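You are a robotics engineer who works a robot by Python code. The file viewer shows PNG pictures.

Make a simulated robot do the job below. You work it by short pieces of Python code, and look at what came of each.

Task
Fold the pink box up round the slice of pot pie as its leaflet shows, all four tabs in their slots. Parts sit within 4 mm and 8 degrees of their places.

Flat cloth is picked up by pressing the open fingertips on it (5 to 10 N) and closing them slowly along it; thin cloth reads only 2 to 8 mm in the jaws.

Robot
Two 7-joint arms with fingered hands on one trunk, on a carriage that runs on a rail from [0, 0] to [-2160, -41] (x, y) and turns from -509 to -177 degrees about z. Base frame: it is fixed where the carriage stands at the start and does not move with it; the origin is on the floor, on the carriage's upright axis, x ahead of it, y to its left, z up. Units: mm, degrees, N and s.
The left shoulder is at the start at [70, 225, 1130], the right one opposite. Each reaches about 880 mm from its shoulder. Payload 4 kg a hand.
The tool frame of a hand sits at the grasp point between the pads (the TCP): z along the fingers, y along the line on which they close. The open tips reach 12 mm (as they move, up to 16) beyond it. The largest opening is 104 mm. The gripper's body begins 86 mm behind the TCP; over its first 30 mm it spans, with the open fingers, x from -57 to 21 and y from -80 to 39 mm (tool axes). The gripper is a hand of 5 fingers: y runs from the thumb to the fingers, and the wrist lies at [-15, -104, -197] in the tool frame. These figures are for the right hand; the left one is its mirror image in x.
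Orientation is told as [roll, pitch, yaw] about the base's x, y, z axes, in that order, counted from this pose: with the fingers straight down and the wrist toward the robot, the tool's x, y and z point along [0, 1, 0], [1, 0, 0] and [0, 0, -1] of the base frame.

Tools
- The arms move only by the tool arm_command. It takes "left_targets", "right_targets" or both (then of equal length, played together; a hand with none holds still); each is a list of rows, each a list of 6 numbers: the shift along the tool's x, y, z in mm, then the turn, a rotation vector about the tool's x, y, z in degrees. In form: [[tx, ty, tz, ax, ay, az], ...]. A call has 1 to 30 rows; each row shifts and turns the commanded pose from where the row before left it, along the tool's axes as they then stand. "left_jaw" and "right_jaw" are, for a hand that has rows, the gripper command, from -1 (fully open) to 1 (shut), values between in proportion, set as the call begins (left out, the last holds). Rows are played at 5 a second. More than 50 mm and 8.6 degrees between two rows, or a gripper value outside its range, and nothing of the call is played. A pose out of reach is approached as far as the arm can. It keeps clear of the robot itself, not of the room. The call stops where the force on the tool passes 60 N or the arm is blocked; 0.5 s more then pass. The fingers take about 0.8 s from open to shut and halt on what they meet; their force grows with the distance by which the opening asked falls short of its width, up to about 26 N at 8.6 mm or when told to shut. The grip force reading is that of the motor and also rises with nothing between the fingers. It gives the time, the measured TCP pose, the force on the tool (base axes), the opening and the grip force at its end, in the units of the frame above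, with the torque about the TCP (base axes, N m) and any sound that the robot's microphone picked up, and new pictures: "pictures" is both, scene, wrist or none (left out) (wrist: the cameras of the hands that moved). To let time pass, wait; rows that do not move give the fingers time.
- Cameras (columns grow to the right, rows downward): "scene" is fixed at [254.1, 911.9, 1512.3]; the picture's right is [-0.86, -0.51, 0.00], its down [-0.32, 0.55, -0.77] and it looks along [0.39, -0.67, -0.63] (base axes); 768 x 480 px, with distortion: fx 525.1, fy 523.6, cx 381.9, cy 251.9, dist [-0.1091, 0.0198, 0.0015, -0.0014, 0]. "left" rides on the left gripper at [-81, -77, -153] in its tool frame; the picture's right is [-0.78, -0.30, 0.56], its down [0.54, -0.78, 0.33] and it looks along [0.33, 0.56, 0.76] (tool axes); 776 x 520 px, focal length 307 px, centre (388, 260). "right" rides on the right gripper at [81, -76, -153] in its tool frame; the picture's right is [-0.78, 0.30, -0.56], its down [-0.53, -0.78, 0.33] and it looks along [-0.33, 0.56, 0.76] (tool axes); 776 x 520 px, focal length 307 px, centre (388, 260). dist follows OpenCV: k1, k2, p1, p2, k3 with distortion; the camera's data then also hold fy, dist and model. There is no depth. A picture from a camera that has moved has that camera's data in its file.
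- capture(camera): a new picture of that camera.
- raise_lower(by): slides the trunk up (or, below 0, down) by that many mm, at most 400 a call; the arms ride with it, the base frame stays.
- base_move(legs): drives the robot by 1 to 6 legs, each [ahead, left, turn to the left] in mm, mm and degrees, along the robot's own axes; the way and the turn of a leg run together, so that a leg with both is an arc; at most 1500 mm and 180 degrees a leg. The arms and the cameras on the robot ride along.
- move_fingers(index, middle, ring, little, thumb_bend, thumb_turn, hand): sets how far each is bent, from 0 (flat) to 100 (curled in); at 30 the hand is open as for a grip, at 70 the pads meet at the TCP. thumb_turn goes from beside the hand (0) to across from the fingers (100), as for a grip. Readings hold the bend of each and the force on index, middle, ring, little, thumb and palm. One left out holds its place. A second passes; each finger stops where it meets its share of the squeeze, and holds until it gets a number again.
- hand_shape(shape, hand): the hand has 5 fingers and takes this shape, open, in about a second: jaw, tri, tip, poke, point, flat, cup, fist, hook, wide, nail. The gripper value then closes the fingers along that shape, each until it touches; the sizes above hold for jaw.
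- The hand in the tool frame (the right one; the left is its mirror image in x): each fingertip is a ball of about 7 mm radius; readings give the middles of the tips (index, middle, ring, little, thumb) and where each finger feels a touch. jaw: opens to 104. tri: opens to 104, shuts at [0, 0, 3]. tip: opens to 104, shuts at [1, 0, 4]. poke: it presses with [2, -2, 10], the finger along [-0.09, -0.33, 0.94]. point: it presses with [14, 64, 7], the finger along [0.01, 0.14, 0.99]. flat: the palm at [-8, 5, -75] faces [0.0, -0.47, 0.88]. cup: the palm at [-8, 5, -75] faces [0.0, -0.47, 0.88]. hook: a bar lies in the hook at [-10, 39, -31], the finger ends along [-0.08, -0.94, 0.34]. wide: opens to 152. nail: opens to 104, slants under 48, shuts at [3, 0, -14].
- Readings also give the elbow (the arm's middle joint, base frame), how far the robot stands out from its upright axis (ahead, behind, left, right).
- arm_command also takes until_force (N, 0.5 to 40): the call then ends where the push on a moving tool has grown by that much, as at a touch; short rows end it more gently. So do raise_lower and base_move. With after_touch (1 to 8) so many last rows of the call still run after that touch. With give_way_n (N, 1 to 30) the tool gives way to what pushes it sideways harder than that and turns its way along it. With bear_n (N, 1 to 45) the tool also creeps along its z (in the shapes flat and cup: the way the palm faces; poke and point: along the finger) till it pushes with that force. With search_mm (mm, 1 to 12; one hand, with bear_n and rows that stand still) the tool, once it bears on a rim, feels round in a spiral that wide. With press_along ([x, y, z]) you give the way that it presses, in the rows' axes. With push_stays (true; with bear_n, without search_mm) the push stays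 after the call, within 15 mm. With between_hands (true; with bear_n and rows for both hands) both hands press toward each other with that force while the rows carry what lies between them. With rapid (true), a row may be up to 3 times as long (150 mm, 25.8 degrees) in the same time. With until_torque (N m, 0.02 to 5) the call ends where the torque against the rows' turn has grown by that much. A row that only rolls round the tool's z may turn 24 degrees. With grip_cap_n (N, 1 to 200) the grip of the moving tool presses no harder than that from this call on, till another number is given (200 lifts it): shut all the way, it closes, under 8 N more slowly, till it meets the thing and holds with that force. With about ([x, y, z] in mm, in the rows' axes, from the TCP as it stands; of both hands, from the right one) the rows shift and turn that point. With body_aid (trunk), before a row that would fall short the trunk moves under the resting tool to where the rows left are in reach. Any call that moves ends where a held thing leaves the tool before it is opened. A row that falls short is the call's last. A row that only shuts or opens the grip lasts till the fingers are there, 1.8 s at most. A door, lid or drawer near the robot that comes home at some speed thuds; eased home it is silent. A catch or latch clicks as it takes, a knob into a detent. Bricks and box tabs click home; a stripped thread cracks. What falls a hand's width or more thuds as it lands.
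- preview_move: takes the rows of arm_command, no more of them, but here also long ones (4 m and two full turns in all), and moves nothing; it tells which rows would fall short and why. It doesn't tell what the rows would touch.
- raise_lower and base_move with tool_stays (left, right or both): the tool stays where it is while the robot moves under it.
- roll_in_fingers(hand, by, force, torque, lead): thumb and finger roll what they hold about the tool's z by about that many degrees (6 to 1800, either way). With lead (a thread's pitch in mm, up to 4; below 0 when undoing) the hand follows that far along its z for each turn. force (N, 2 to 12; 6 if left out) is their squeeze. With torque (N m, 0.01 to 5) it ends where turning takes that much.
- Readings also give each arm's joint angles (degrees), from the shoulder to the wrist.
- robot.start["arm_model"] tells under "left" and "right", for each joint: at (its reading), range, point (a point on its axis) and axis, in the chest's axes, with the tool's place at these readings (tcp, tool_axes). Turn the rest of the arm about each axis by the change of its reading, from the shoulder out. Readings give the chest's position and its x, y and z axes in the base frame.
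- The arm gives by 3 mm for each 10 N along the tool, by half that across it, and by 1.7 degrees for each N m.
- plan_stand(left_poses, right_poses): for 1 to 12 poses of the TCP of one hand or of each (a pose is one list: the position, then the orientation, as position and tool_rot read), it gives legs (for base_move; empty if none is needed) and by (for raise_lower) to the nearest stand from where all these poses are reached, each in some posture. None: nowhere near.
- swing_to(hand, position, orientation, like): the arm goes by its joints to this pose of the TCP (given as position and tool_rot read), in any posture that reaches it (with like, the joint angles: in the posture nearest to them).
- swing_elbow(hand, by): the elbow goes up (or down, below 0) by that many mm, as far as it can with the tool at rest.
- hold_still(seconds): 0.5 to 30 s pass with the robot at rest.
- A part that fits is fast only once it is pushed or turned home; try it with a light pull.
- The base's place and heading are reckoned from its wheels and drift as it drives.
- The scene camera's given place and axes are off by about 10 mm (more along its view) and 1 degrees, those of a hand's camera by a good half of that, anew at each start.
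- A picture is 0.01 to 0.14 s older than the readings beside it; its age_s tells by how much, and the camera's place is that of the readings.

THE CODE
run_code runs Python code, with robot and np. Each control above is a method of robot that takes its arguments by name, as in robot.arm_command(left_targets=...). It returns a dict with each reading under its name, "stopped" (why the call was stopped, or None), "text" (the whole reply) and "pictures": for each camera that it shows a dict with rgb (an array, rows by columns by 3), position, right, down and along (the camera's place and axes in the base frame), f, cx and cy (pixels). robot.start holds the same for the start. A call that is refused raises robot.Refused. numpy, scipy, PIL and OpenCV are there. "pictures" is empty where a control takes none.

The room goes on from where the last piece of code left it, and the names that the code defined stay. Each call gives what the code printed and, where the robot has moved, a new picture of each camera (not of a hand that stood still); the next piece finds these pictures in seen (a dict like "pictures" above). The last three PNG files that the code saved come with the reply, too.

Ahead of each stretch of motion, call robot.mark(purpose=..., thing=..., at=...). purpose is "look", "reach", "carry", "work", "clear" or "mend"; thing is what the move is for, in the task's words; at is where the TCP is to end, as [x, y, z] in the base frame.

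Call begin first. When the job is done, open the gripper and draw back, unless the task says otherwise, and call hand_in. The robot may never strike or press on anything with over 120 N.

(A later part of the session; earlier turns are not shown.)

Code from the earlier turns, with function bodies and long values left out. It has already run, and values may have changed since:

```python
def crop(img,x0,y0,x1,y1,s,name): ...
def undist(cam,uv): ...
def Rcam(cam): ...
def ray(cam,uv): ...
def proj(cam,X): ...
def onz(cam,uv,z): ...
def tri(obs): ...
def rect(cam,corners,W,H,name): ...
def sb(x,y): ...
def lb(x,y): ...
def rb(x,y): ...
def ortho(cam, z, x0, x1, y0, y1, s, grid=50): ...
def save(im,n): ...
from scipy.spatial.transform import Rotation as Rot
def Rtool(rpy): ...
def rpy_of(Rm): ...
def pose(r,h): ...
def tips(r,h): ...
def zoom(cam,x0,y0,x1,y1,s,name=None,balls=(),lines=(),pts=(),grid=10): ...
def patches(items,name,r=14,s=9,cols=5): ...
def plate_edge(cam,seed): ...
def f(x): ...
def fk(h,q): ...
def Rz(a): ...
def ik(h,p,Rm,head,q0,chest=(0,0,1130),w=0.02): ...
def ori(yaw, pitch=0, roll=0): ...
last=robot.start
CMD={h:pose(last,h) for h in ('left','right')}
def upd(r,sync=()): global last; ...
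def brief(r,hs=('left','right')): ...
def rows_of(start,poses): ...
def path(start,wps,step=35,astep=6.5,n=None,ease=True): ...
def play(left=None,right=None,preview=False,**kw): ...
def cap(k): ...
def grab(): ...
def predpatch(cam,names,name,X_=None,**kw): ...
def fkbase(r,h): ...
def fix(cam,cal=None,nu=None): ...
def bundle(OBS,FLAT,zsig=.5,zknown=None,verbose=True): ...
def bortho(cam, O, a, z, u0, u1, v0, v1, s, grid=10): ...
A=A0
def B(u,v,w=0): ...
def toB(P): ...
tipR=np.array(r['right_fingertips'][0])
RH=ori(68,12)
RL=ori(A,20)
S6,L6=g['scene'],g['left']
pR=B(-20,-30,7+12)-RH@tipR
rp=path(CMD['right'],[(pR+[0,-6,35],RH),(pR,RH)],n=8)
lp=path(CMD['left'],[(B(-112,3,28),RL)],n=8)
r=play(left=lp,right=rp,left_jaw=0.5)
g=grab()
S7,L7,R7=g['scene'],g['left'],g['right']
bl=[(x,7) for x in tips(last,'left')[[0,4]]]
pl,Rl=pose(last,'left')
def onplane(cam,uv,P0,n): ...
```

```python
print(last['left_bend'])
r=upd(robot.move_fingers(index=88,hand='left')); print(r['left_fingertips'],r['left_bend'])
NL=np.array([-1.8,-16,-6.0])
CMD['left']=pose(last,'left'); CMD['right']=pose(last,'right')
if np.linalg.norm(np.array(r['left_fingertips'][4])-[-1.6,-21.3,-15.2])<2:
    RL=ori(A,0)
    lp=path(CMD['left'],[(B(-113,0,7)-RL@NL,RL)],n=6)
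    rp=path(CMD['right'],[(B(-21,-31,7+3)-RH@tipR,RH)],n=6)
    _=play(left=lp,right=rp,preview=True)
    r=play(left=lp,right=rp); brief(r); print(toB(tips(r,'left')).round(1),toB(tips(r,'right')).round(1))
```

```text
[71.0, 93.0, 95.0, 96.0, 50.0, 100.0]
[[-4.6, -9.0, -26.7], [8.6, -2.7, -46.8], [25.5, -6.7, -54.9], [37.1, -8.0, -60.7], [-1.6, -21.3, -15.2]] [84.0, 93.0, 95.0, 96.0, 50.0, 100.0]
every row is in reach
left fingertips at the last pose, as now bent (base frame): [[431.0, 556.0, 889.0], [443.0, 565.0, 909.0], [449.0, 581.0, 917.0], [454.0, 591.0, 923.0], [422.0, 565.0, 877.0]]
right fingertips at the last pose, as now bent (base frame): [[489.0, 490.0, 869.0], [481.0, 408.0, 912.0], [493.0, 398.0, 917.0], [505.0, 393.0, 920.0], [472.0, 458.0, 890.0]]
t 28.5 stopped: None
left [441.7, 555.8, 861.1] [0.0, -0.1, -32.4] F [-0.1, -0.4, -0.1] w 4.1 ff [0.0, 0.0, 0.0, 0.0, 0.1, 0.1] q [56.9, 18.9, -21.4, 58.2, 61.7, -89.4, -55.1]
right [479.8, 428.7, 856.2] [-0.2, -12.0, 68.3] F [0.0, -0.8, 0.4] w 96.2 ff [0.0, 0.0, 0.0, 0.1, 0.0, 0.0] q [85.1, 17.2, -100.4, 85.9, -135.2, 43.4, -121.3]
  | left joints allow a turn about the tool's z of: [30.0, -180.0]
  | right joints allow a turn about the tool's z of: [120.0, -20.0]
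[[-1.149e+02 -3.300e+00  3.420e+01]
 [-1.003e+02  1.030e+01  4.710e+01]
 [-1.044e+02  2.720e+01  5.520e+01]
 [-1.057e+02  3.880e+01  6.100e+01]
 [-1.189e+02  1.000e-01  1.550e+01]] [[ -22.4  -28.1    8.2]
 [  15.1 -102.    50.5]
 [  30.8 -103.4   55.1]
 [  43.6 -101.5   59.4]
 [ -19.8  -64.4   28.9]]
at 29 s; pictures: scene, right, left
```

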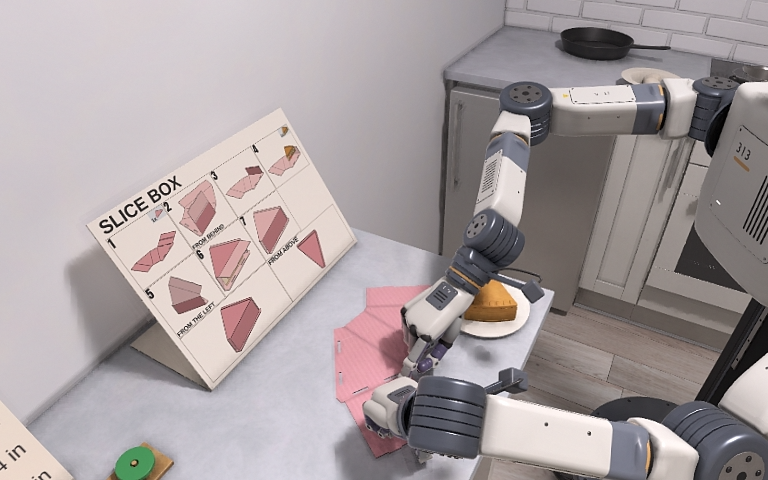

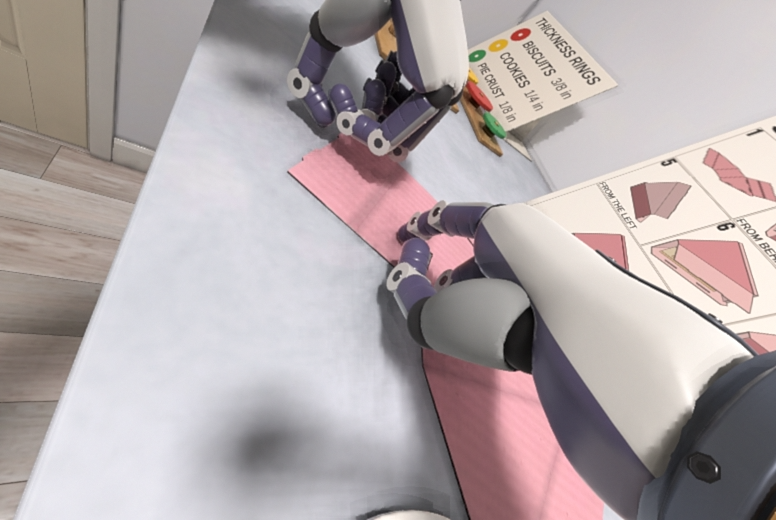

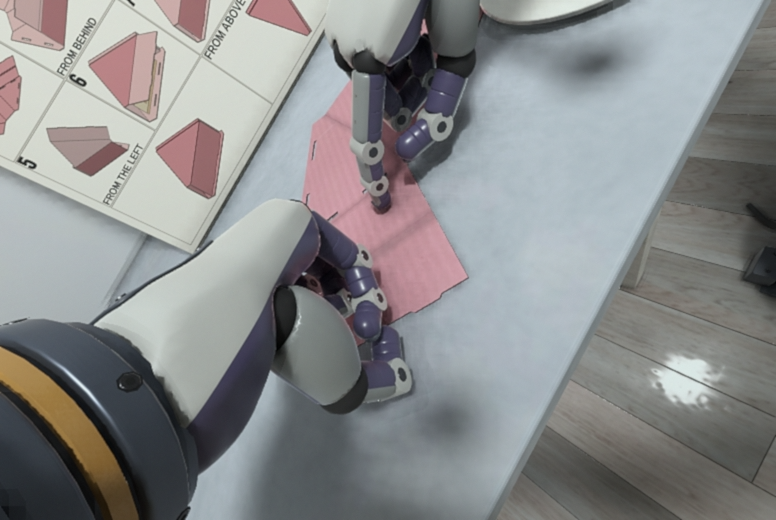

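```python
g=grab(); S8,L8,R8=g['scene'],g['left'],g['right']; st8=last
pl,Rl=pose(last,'left')
for n,a,b in (('thumb IP',[402,374.5],[298,82.5]),('index DIP',[383,299],[346,124]),('index PIP',[366,258],[379,142.5])):
    Xx,e=tri([(fix(L8),a),(fix(R8),b)]); print(n,toB(Xx).round(1),((Xx-pl)@Rl).round(1),e)
np.set_printoptions(suppress=True)
robot.mark(purpose='work',thing='pink box: hold the back panel down',at=(B(-21,-29,7)-RH@tipR).round().tolist())
def dirT(h,d): return (CMD[h][1].T@np.array(d,float)).round(4).tolist()
r=play(right=[CMD['right']]*4,bear_n=8,press_along=dirT('right',[0,0,-1]),push_stays=True); brief(r,['right']); print(toB(tips(r,'right')).round(1),r['right_fingertips'])
```

```text
thumb IP [-141.4   -4.3   18.6] [ -6.  -43.8 -18.4] [[-1.8, -1.0], [-1.6, -0.1]]
index DIP [-101.1  -10.    23.6] [-11.7  -3.5 -23.3] [[-2.7, -1.5], [-2.6, 0.2]]
index PIP [-77.  -12.4  31.8] [-14.1  20.6 -31.5] [[-2.6, -1.5], [-2.6, 0.4]]
t 29.5 stopped: None
right [479.6, 428.4, 851.1] [-0.1, -12.5, 68.3] F [0.0, -1.7, 5.0] w 0.0 ff [5.5, 0.0, 0.1, 0.1, 0.1, 0.0] q [84.1, 17.4, -100.4, 85.9, -137.1, 42.7, -120.3]
  | left_mean force: [-0.15, -0.16, 0.13]
  | right_mean force: [0.02, -0.97, 3.09]
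  | right_touch: [[13.5, 63.4, 3.8], -, -, -, -]
  | right joints allow a turn about the tool's z of: [120.0, -20.0]
[[ -22.3  -27.1    6. ]
 [  15.2 -102.8   45.3]
 [  31.  -104.2   49.7]
 [  43.9 -102.3   54.1]
 [ -19.7  -65.    24.1]] [[13.8, 63.9, -1.9], [-9.1, -7.0, -57.8], [-24.3, -10.3, -63.1], [-37.3, -9.9, -67.4], [18.2, 31.0, -27.7]]
at 30 s; pictures: scene, right
```

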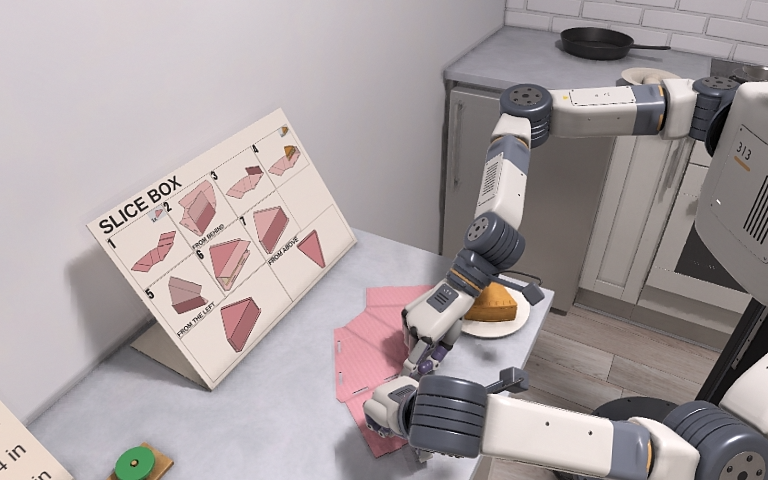

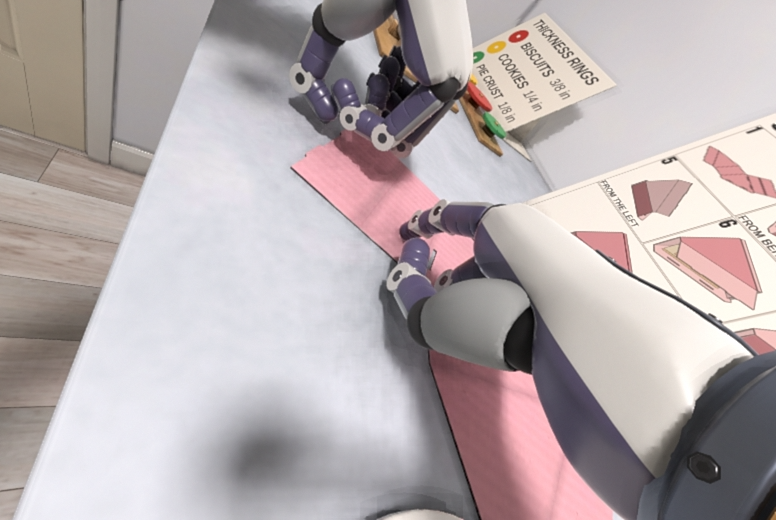

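```python
robot.mark(purpose='work',thing='pink box: lift the back flap',at=(B(-101,0,-2)-RL@NL).round().tolist())
CMD['left']=pose(last,'left'); p,Rm=CMD['left']
u_=Rz(A)[:,0]
r=play(left=[(p+[0,0,-z]+u_*min(z/3,2),Rm) for z in (3,6,8,9.5,11,12.5,14)],until_force=2); brief(r); print(toB(tips(r,'left'))[4].round(1),r['left_fingertips'][4])
```

```text
t 31.4 stopped: stopped in row 7 (left hand): the force on the tool changed by as much as was asked; the commanded pose now lies on the row's line, as far along as the tool got
left [443.4, 553.4, 852.5] [0.1, -0.2, -32.4] F [-0.8, 0.0, 0.6] w 4.2 ff [0.0, 0.0, 0.0, 0.1, 0.6, 0.1] q [56.3, 18.4, -21.6, 57.5, 61.4, -88.2, -55.7]
right [479.9, 428.8, 851.0] [0.1, -13.0, 68.3] F [-0.4, -2.4, 7.2] w 0.0 ff [7.3, 0.0, 0.1, 0.0, 0.0, 0.1] q [83.9, 17.5, -100.3, 85.8, -137.6, 42.5, -120.1]
  | left_touch: [-, -, -, -, [-1.9, -20.6, -7.1]]
  | right_touch: [[14.4, 62.2, 3.9], -, -, -, -]
  | left joints allow a turn about the tool's z of: [30.0, -180.0]
  | stopped in row 7 (left hand): the force on the tool changed by as much as was asked; the commanded pose now lies on the row's line, as far along as the tool got
[-116.2   -1.     6.9] [-1.6, -21.3, -15.2]
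at 31 s; pictures: scene, left
```

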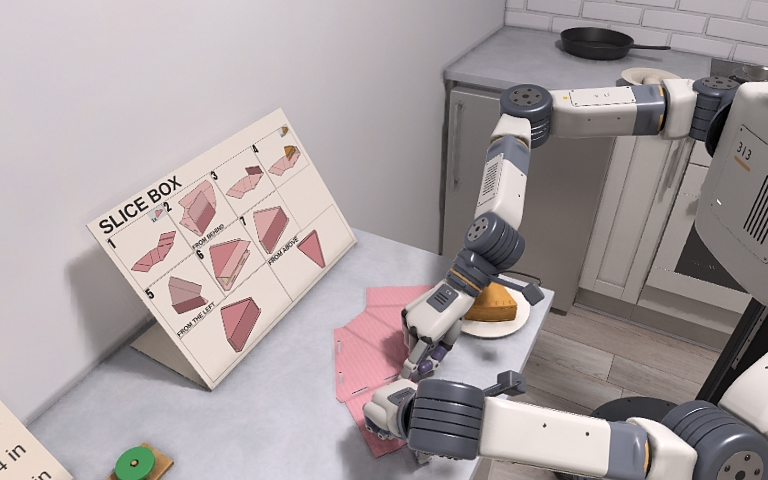

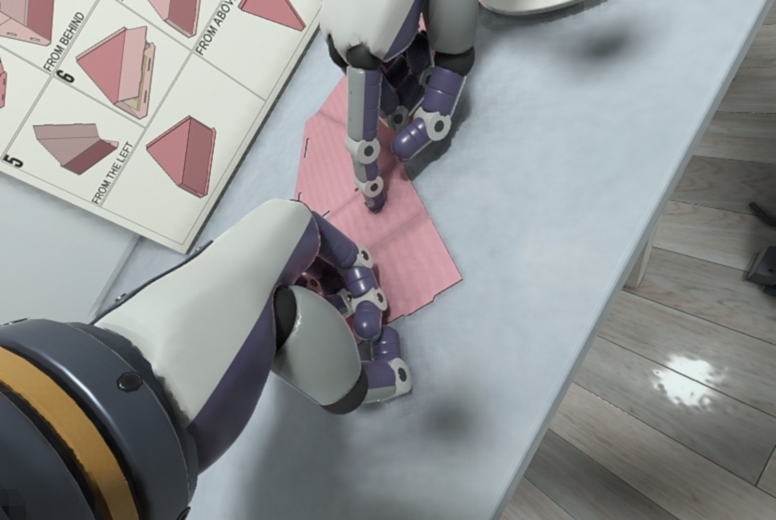

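```python
p,Rm=CMD['left']
r=play(left=[(p+u_*d,Rm) for d in (1,3,5,7,8.5,10,10,10)],bear_n=2); brief(r); print(toB(tips(r,'left'))[4].round(1),r['left_fingertips'][4])
Rn=cap('right'); Ln=cap('left')
zoom(fix(Rn),270,50,420,200,7,'a.png'); zoom(fix(Ln),330,240,480,400,7,'b.png')
```

```text
t 33.1 stopped: None
left [450.5, 549.4, 853.8] [-0.1, -0.1, -32.3] F [-4.0, 3.9, 2.8] w 5.2 ff [0.1, 0.0, 0.0, 0.0, 6.8, 0.0] q [57.0, 17.5, -22.0, 56.5, 60.9, -87.8, -55.5]
right [479.8, 428.9, 852.8] [0.0, -13.1, 68.2] F [1.6, -1.3, 8.3] w 0.0 ff [8.5, 0.1, 0.0, 0.0, 0.1, 0.1] q [83.8, 17.4, -100.2, 85.8, -138.0, 42.6, -119.8]
  | left_mean force: [-5.14, 3.27, 3.65]
  | left_touch: [-, -, -, -, [0.8, -18.0, -7.0]]
  | right_mean force: [0.93, -1.12, 8.14]
  | right_touch: [[13.8, 61.4, 4.4], -, -, -, -]
  | left joints allow a turn about the tool's z of: [30.0, -170.0]
[-108.3   -0.9    6.4] [-1.9, -21.6, -13.4]
at 33 s; pictures: scene, left, a.png, b.png
```

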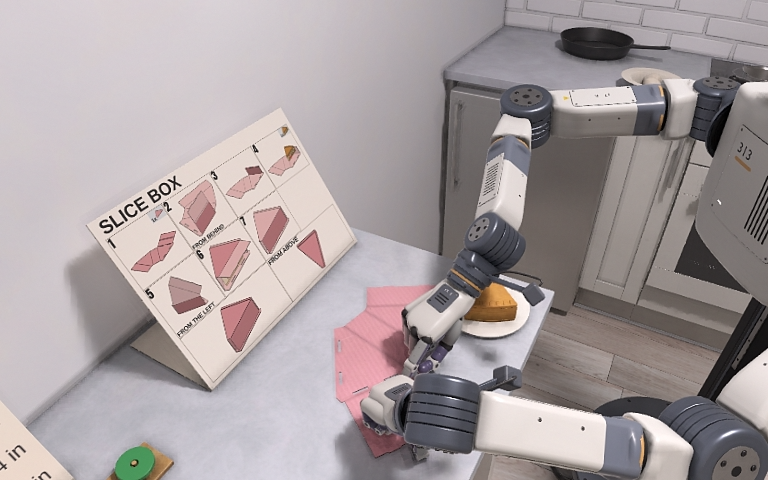

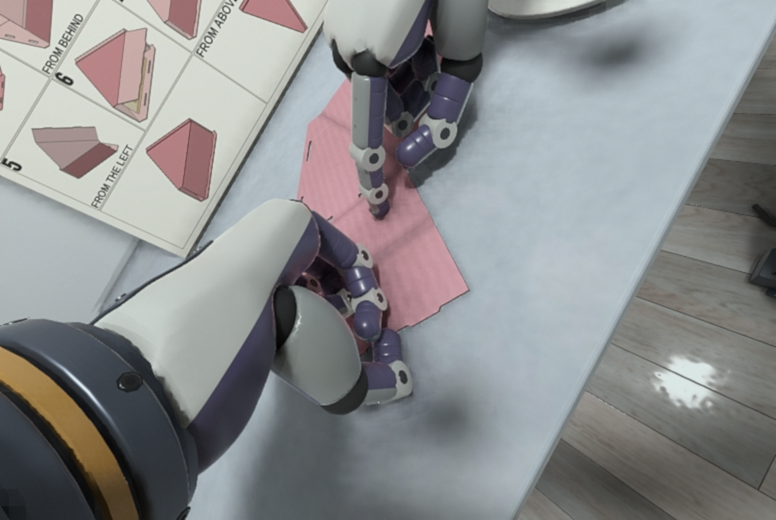

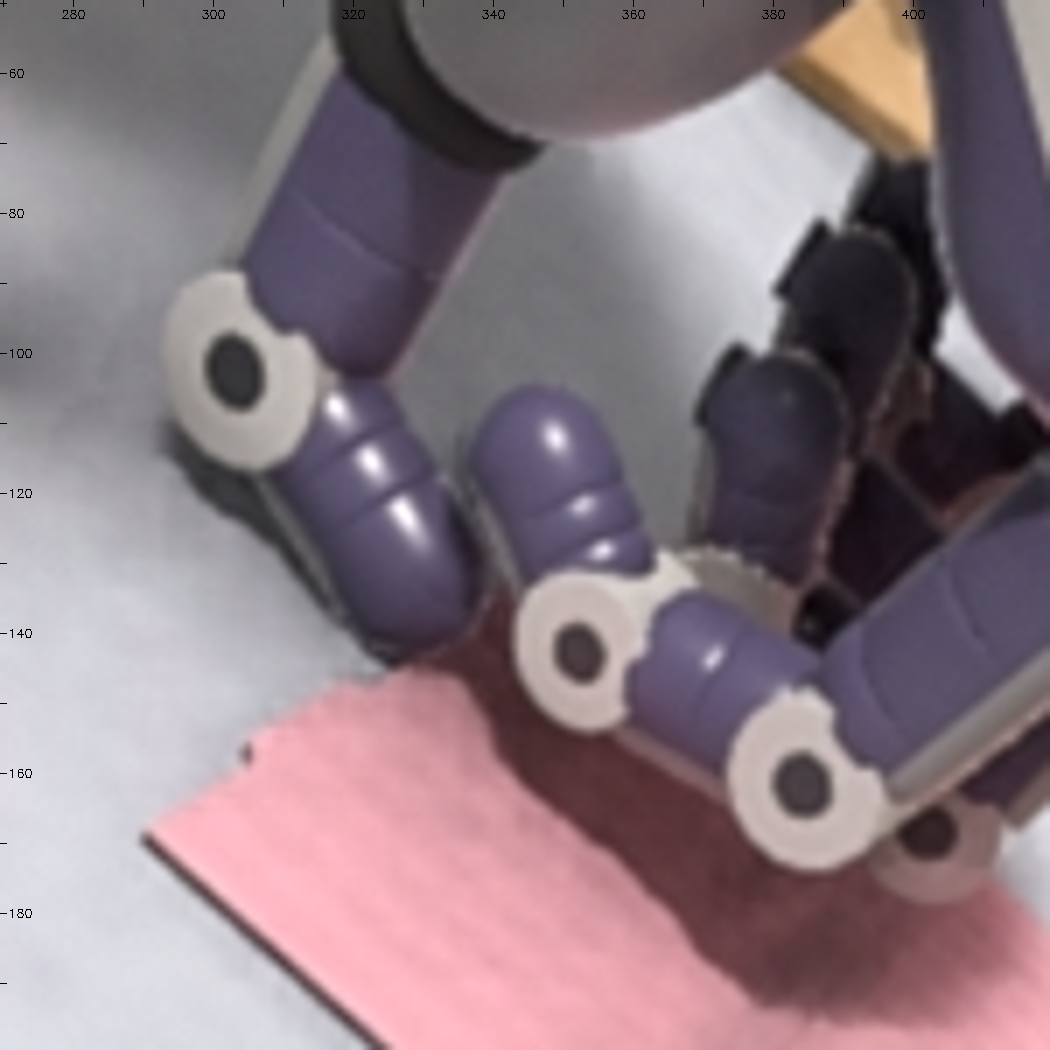

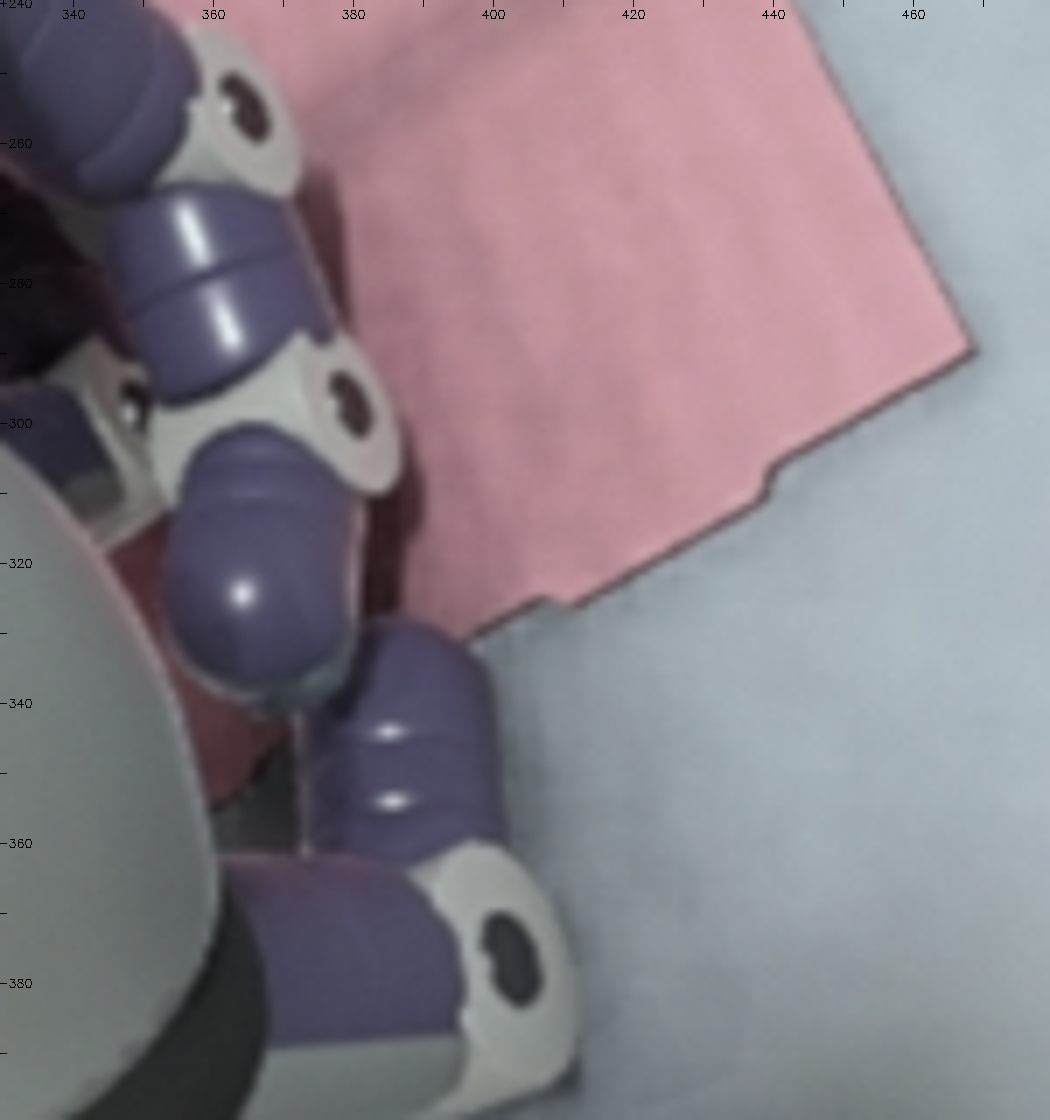

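```python
p,Rm=CMD['left']
arc=lambda h,Rr=50: u_*(Rr-np.sqrt(Rr*Rr-h*h))+[0,0,h]
r=play(left=[(p+arc(h),Rm) for h in (1,2.5,4,6,8,10,12,13)],bear_n=3.5,press_along=[0,1,0]); brief(r); print(toB(tips(r,'left'))[4].round(1),r['left_fingertips'][4])
Rn=cap('right'); Ln=cap('left')
zoom(fix(Rn),260,40,440,270,5,'a.png'); zoom(fix(Ln),330,200,500,400,6,'b.png')
```

```text
t 35.1 stopped: None
left [451.4, 548.9, 865.9] [0.0, -0.2, -32.4] F [-1.4, 2.2, -0.5] w 5.5 ff [0.0, 0.0, 0.0, 0.0, 2.7, 0.0] q [57.9, 17.6, -21.9, 57.1, 61.1, -88.9, -54.6]
right [480.1, 429.0, 852.7] [0.1, -13.2, 68.2] F [0.7, -0.6, 9.5] w 0.0 ff [8.7, 0.0, 0.0, 0.1, 0.0, 0.1] q [83.8, 17.5, -100.2, 85.9, -138.1, 42.5, -119.7]
  | left_touch: [-, -, -, -, [2.5, -17.8, -5.9]]
  | right_touch: [[13.9, 62.0, 3.5], -, -, -, -]
  | left joints allow a turn about the tool's z of: [30.0, -170.0]
[-107.3   -0.8   18.5] [-1.9, -21.6, -13.4]
at 35 s; pictures: scene, left, a.png, b.png
```

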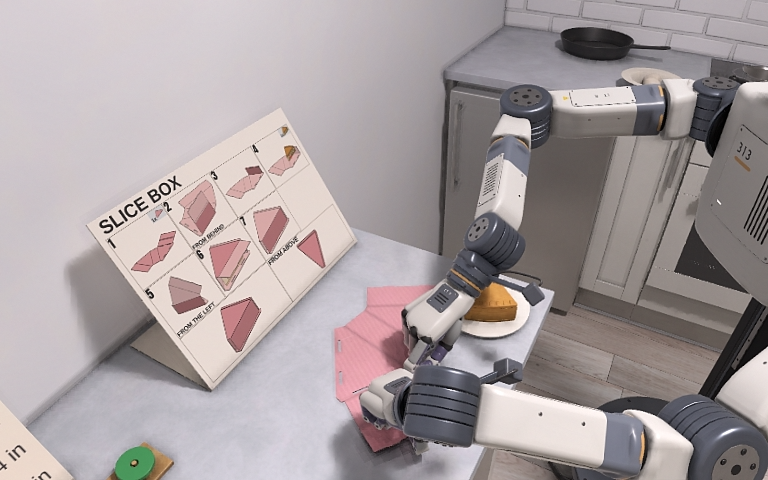

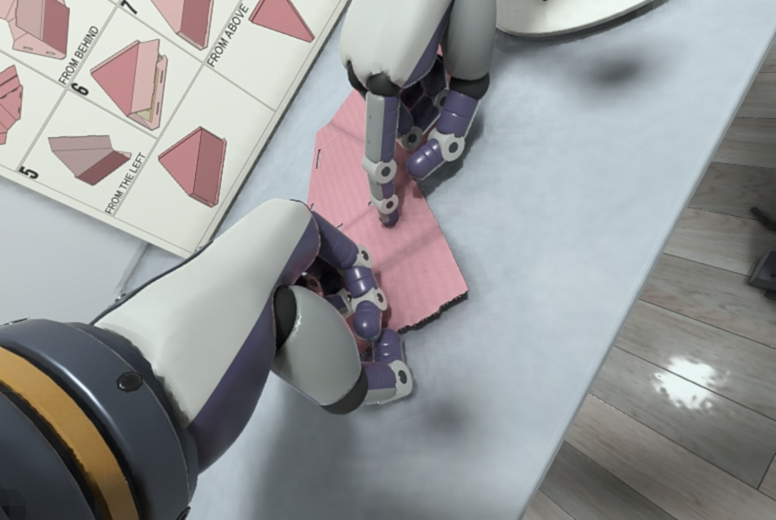

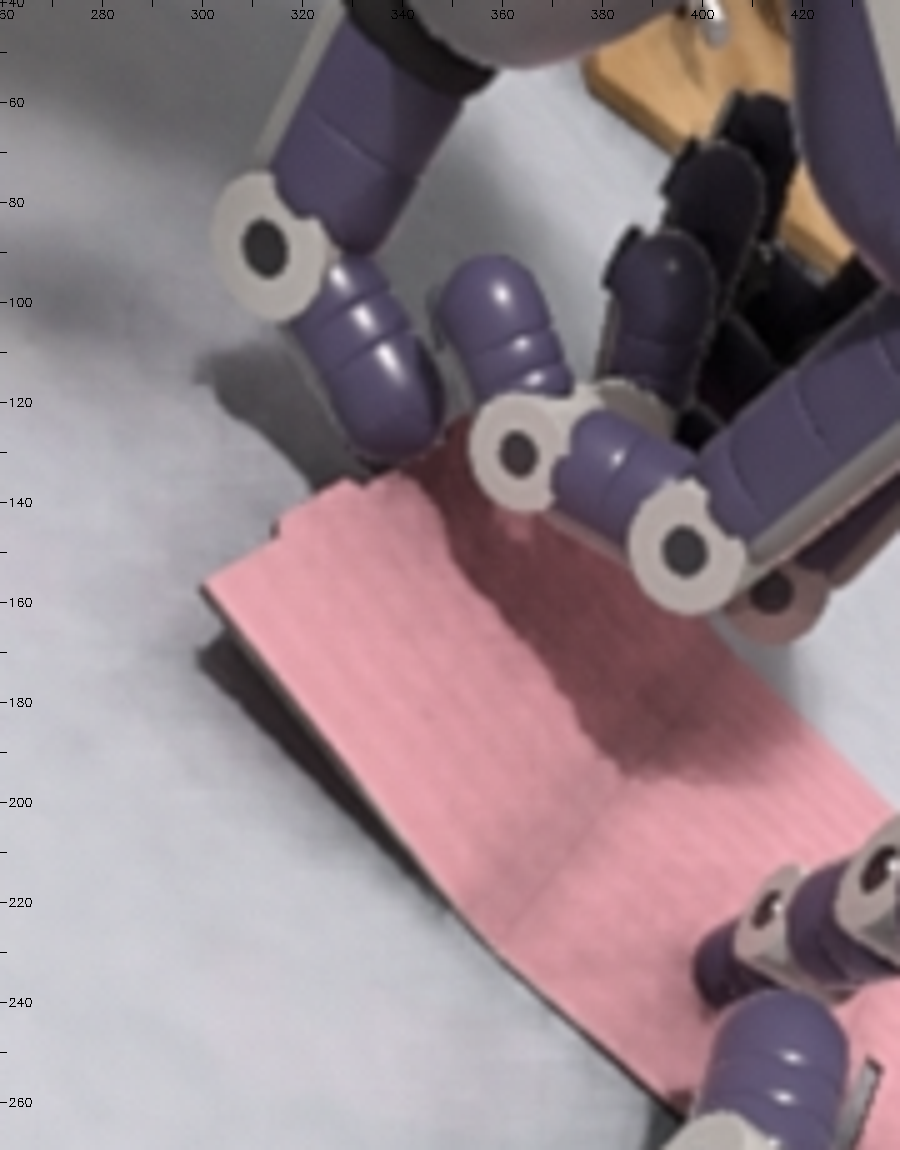

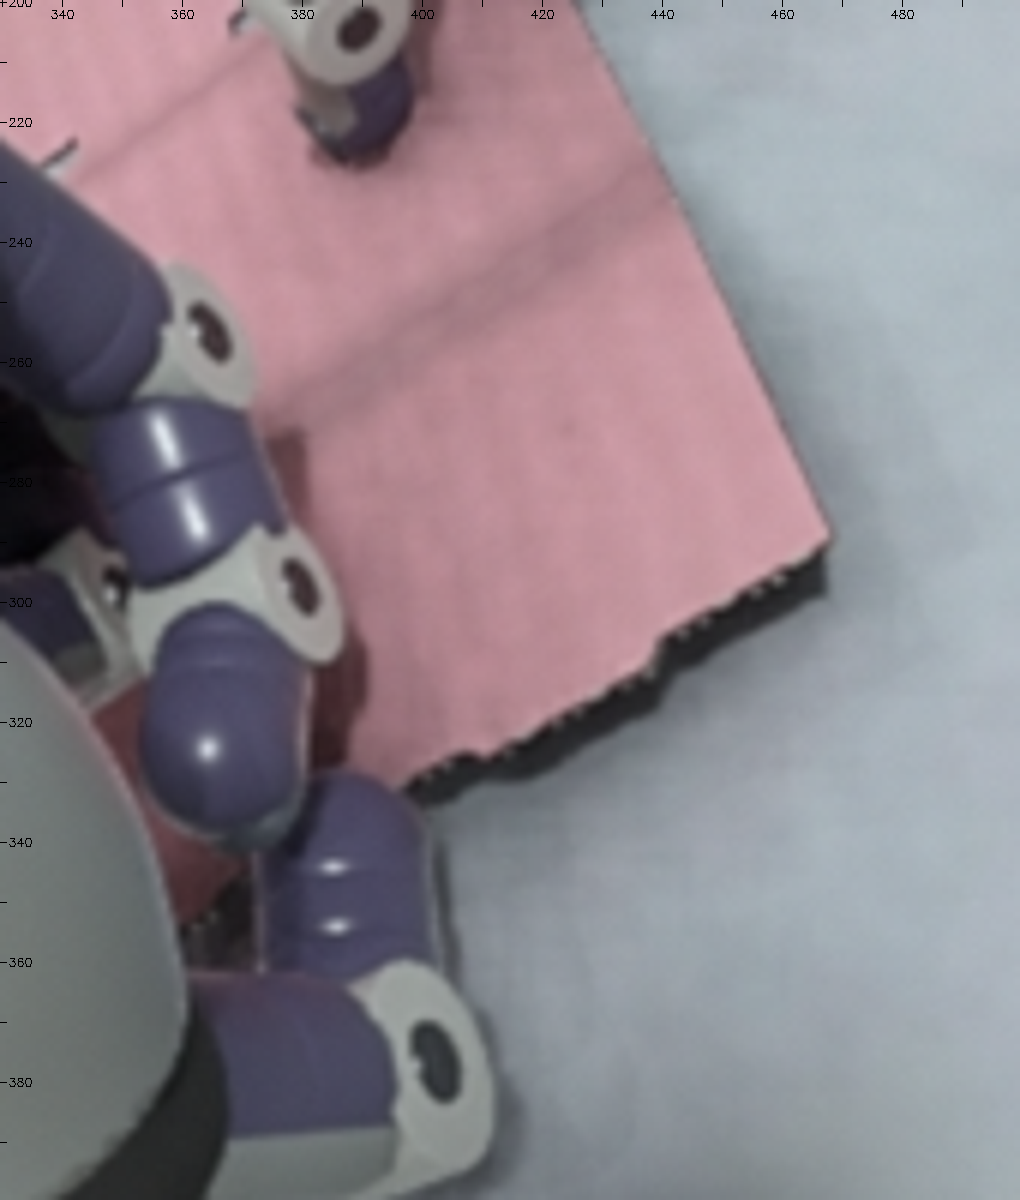

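```python
p,Rm=CMD['left']; w_=np.array([0,0,1.]); v_=Rz(A)[:,1]
def arcp(f,Rr=50.5): return -Rr*np.cos(np.radians(f))*u_+Rr*np.sin(np.radians(f))*w_
f0=14
r=play(left=[(p+arcp(f)-arcp(f0),Rm) for f in (16,19,23,27,31,35,39,43,46)],bear_n=2.5,press_along=[0,np.cos(np.radians(28)),np.sin(np.radians(28))]); brief(r); print(toB(tips(r,'left'))[4].round(1),r['left_fingertips'][4])
Rn=cap('right'); Ln=cap('left')
zoom(fix(Rn),260,30,460,280,4.5,'a.png'); zoom(fix(Ln),330,200,500,400,6,'b.png')
```

```text
t 37.5 stopped: None
left [463.8, 541.2, 891.3] [0.0, -0.2, -32.4] F [-0.7, -0.6, 0.0] w 4.6 ff [0.0, 0.1, 0.0, 0.0, 0.0, 0.0] q [60.8, 16.3, -22.4, 56.4, 60.7, -90.2, -52.6]
right [480.1, 429.0, 852.6] [0.1, -13.1, 68.2] F [0.1, -0.6, 9.2] w 96.3 ff [8.7, 0.0, 0.1, 0.1, 0.1, 0.1] q [83.8, 17.4, -100.2, 85.9, -138.0, 42.5, -119.8]
  | right_touch: [[14.1, 61.3, 4.3], -, -, -, -]
  | left joints allow a turn about the tool's z of: [30.0, -170.0]
[-92.2  -0.7  45.9] [-1.9, -21.1, -15.4]
at 38 s; pictures: scene, right, left, a.png, b.png
```

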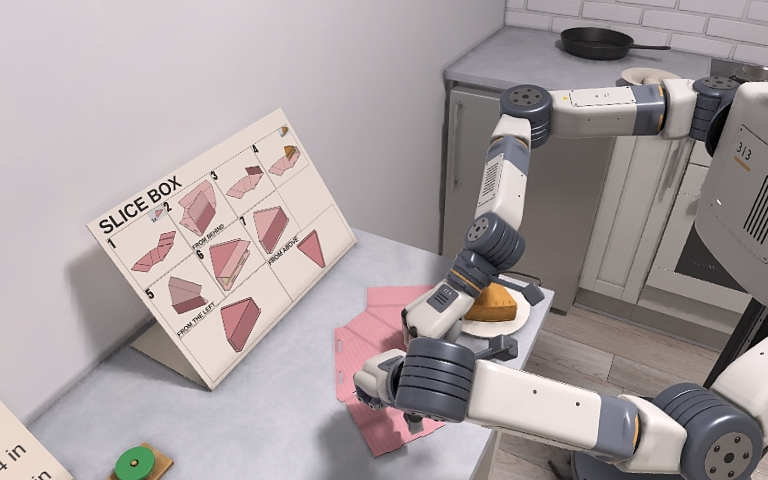

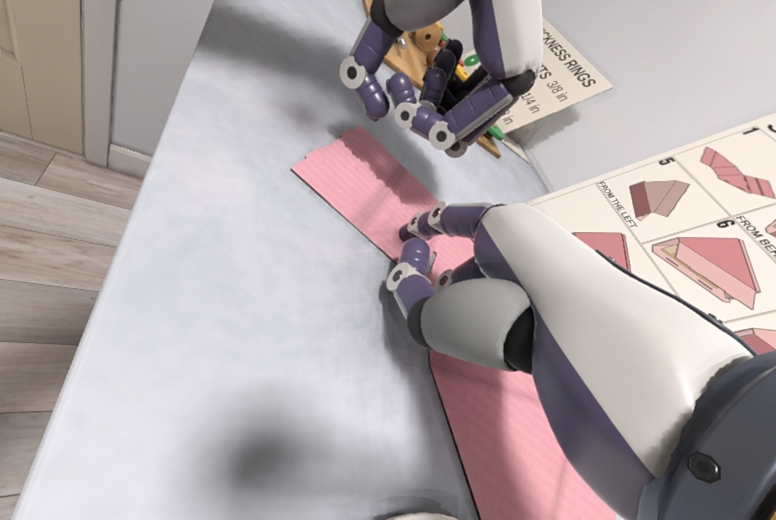

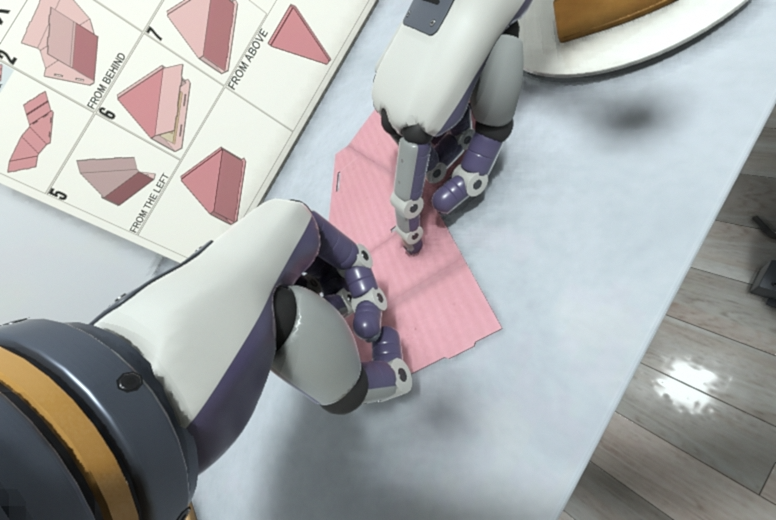

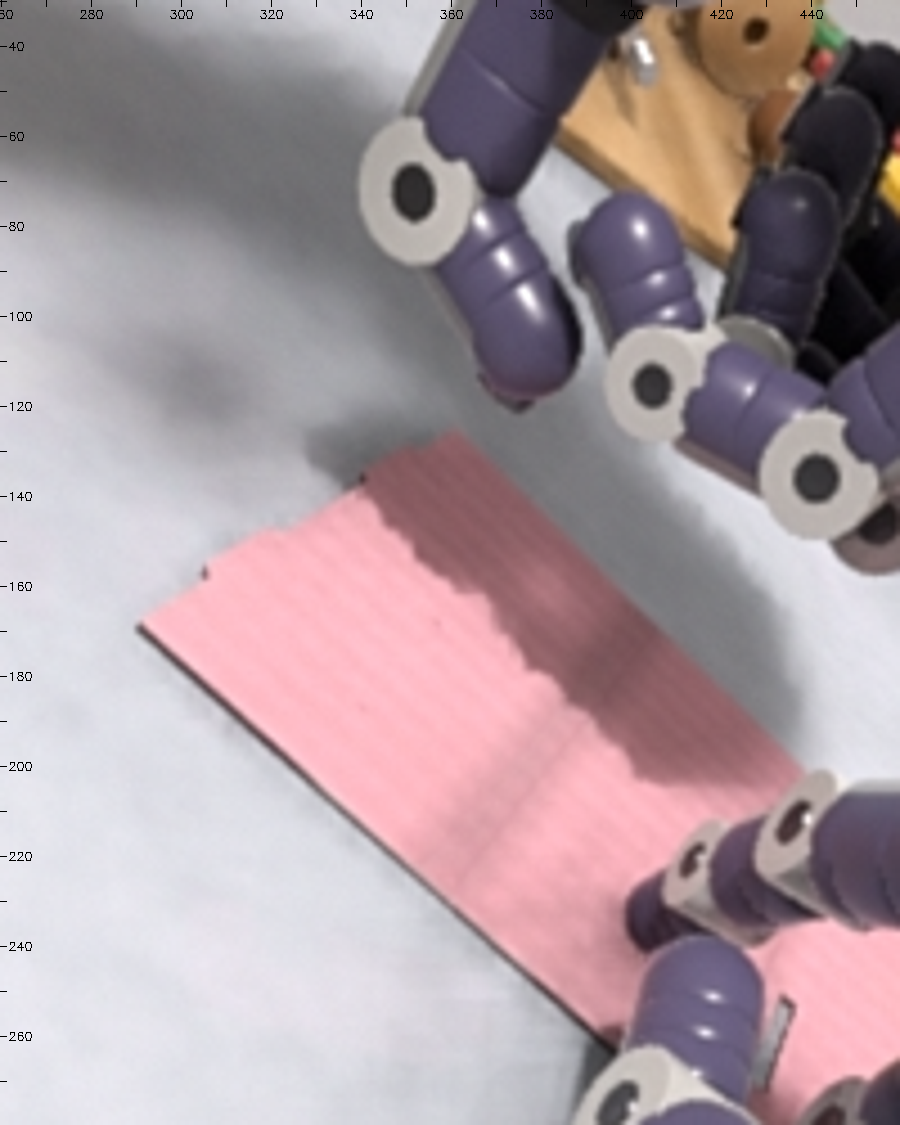

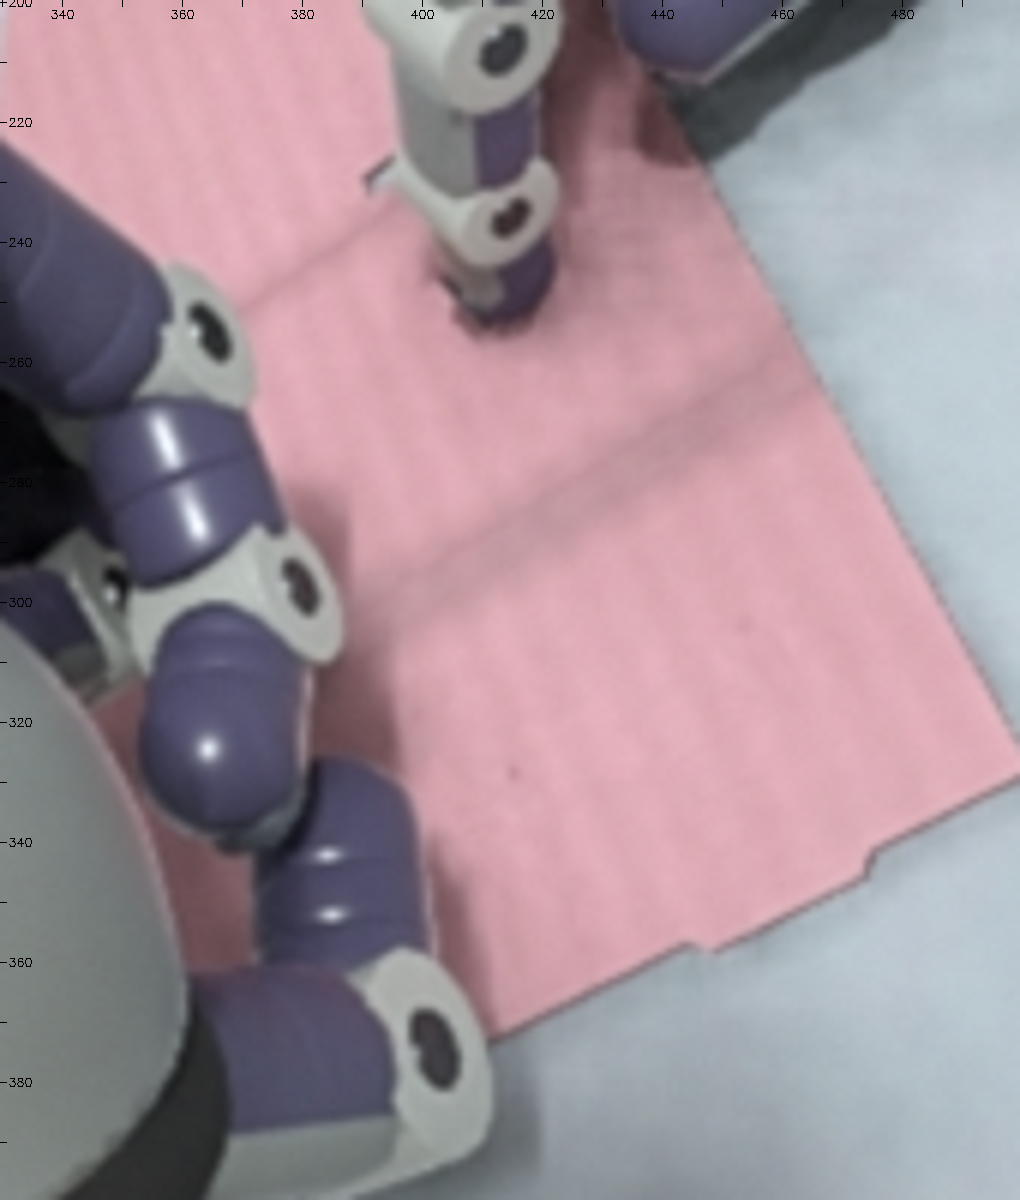

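```python
robot.mark(purpose='mend',thing='pink box: lift the back flap',at=[451,551,853])
CMD['left']=pose(last,'left')
p_touch=np.array([443.4,553.4,852.5])+2*v_
lp=path(CMD['left'],[(p_touch+[0,0,14]+u_*1,RL),(p_touch+[0,0,2]+u_*2,RL)],n=6)
r=play(left=lp); brief(r,['left'])
CMD['left']=pose(last,'left'); p,Rm=CMD['left']
d0=(p-p_touch)@u_; dz=p_touch[2]-p[2]-0.5; print(d0,dz)
r=play(left=[(p+u_*(d-d0)+w_*dz*k,Rm) for d,k in ((d0,0.7),(max(d0,3),1),(5.5,1),(7.5,1),(9,1),(10,1),(10,1))],bear_n=1.5); brief(r); print(toB(tips(r,'left'))[4].round(1),r['left_fingertips'][4])
```

```text
t 40.0 stopped: None
left [444.8, 553.7, 852.5] [-0.3, -0.1, -32.4] F [-0.2, -0.2, -0.6] w 4.6 ff [0.0, 0.0, 0.0, 0.0, 0.1, 0.0] q [56.9, 18.1, -21.6, 56.4, 61.3, -88.4, -56.0]
  | right_touch: [[13.4, 62.3, 3.6], -, -, -, -]
  | left joints allow a turn about the tool's z of: [30.0, -180.0]
1.0204068761201854 -0.5
t 42.0 stopped: None
left [452.8, 551.1, 853.6] [-0.3, -0.1, -32.4] F [-5.5, 2.4, 2.9] w 5.3 ff [0.0, 0.0, 0.1, 0.0, 6.9, 0.0] q [57.6, 17.2, -22.0, 55.3, 60.8, -87.9, -55.8]
right [480.1, 429.0, 852.5] [0.1, -12.9, 68.2] F [1.4, 0.4, 7.3] w 96.3 ff [7.1, 0.0, 0.1, 0.0, 0.0, 0.0] q [83.9, 17.4, -100.2, 85.8, -137.7, 42.6, -120.0]
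  | left_touch: [-, -, -, -, [1.2, -16.6, -7.2]]
  | right_touch: [[12.8, 61.5, 3.7], -, -, -, -]
  | left joints allow a turn about the tool's z of: [30.0, -170.0]
[-108.1    2.     7.3] [-1.8, -22.4, -14.5]
at 42 s; pictures: scene, left
```

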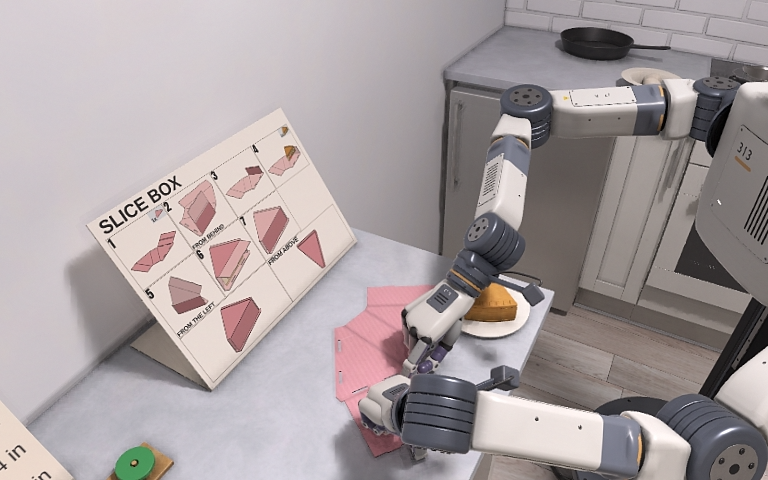

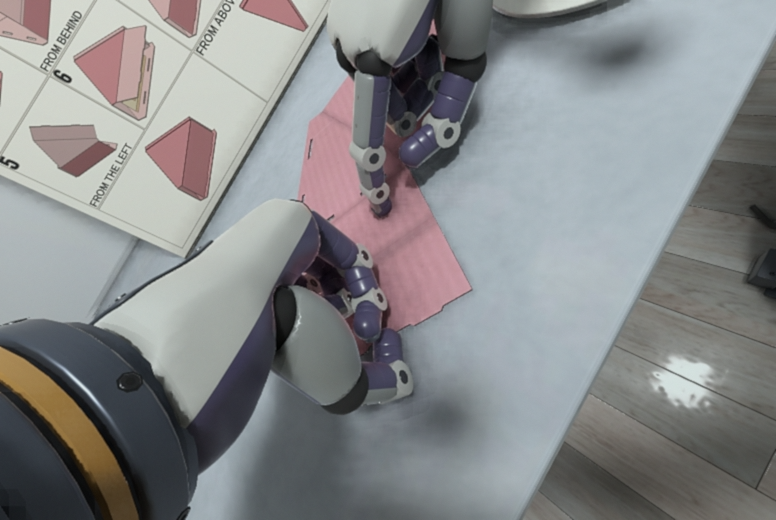

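```python
def dr(a): a=np.radians(a); return -np.cos(a)*u_+np.sin(a)*w_
def edge(f): return 6*dr(f/2)+47.8*dr(f)-1.3*dr(f+90)
CN=np.array([1.0,-17.3,-6.5])
def lift_stage(f0,fs,pitches,wdir,force):
    p,Rm=CMD['left']; c0=p+Rm@CN
    ps=[]
    for f,pt in zip(fs,pitches):
        Rn=Rot.from_rotvec(-v_*np.radians(pt)).as_matrix()@Rm
        ps.append((c0+edge(f)-edge(f0)-Rn@CN,Rn))
    r=play(left=ps,bear_n=force,press_along=dirT('left',-dr(wdir)),push_stays=True)
    brief(r); p,Rm=pose(r,'left'); F=np.array(r['left_contact_force'])
    print('contact',toB(p+Rm@CN).round(1),'F_uvw',(F@Rz(A)).round(1),r['left_fingertips'][4])
    return r
r=lift_stage(0,[1,3,6,10,14,18,22,25],[0]*8,10,5)
Rn=cap('right'); zoom(fix(Rn),260,30,460,280,4.5,'a.png')
```

```text
t 44.1 stopped: None
left [455.2, 548.5, 873.5] [-0.3, -0.1, -32.4] F [-3.8, 2.8, 0.6] w 6.1 ff [0.0, 0.1, 0.1, 0.0, 4.1, 0.0] q [59.3, 17.0, -22.0, 55.9, 60.8, -89.6, -54.2]
right [480.2, 429.8, 852.3] [0.1, -13.2, 68.1] F [1.7, -1.8, 8.1] w 96.3 ff [8.2, 0.0, 0.0, 0.0, 0.0, 0.1] q [83.9, 17.4, -100.2, 85.7, -137.8, 42.5, -119.9]
  | left_touch: [-, -, -, -, [2.2, -17.5, -5.3]]
  | right_touch: [[14.0, 60.1, 4.7], -, -, -, -]
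  | left joints allow a turn about the tool's z of: [30.0, -170.0]
contact [-99.5   3.8  19.2] F_uvw [-4.7  0.3  0.6] [-1.6, -23.0, -14.0]
at 44 s; pictures: scene, left, a.png
```

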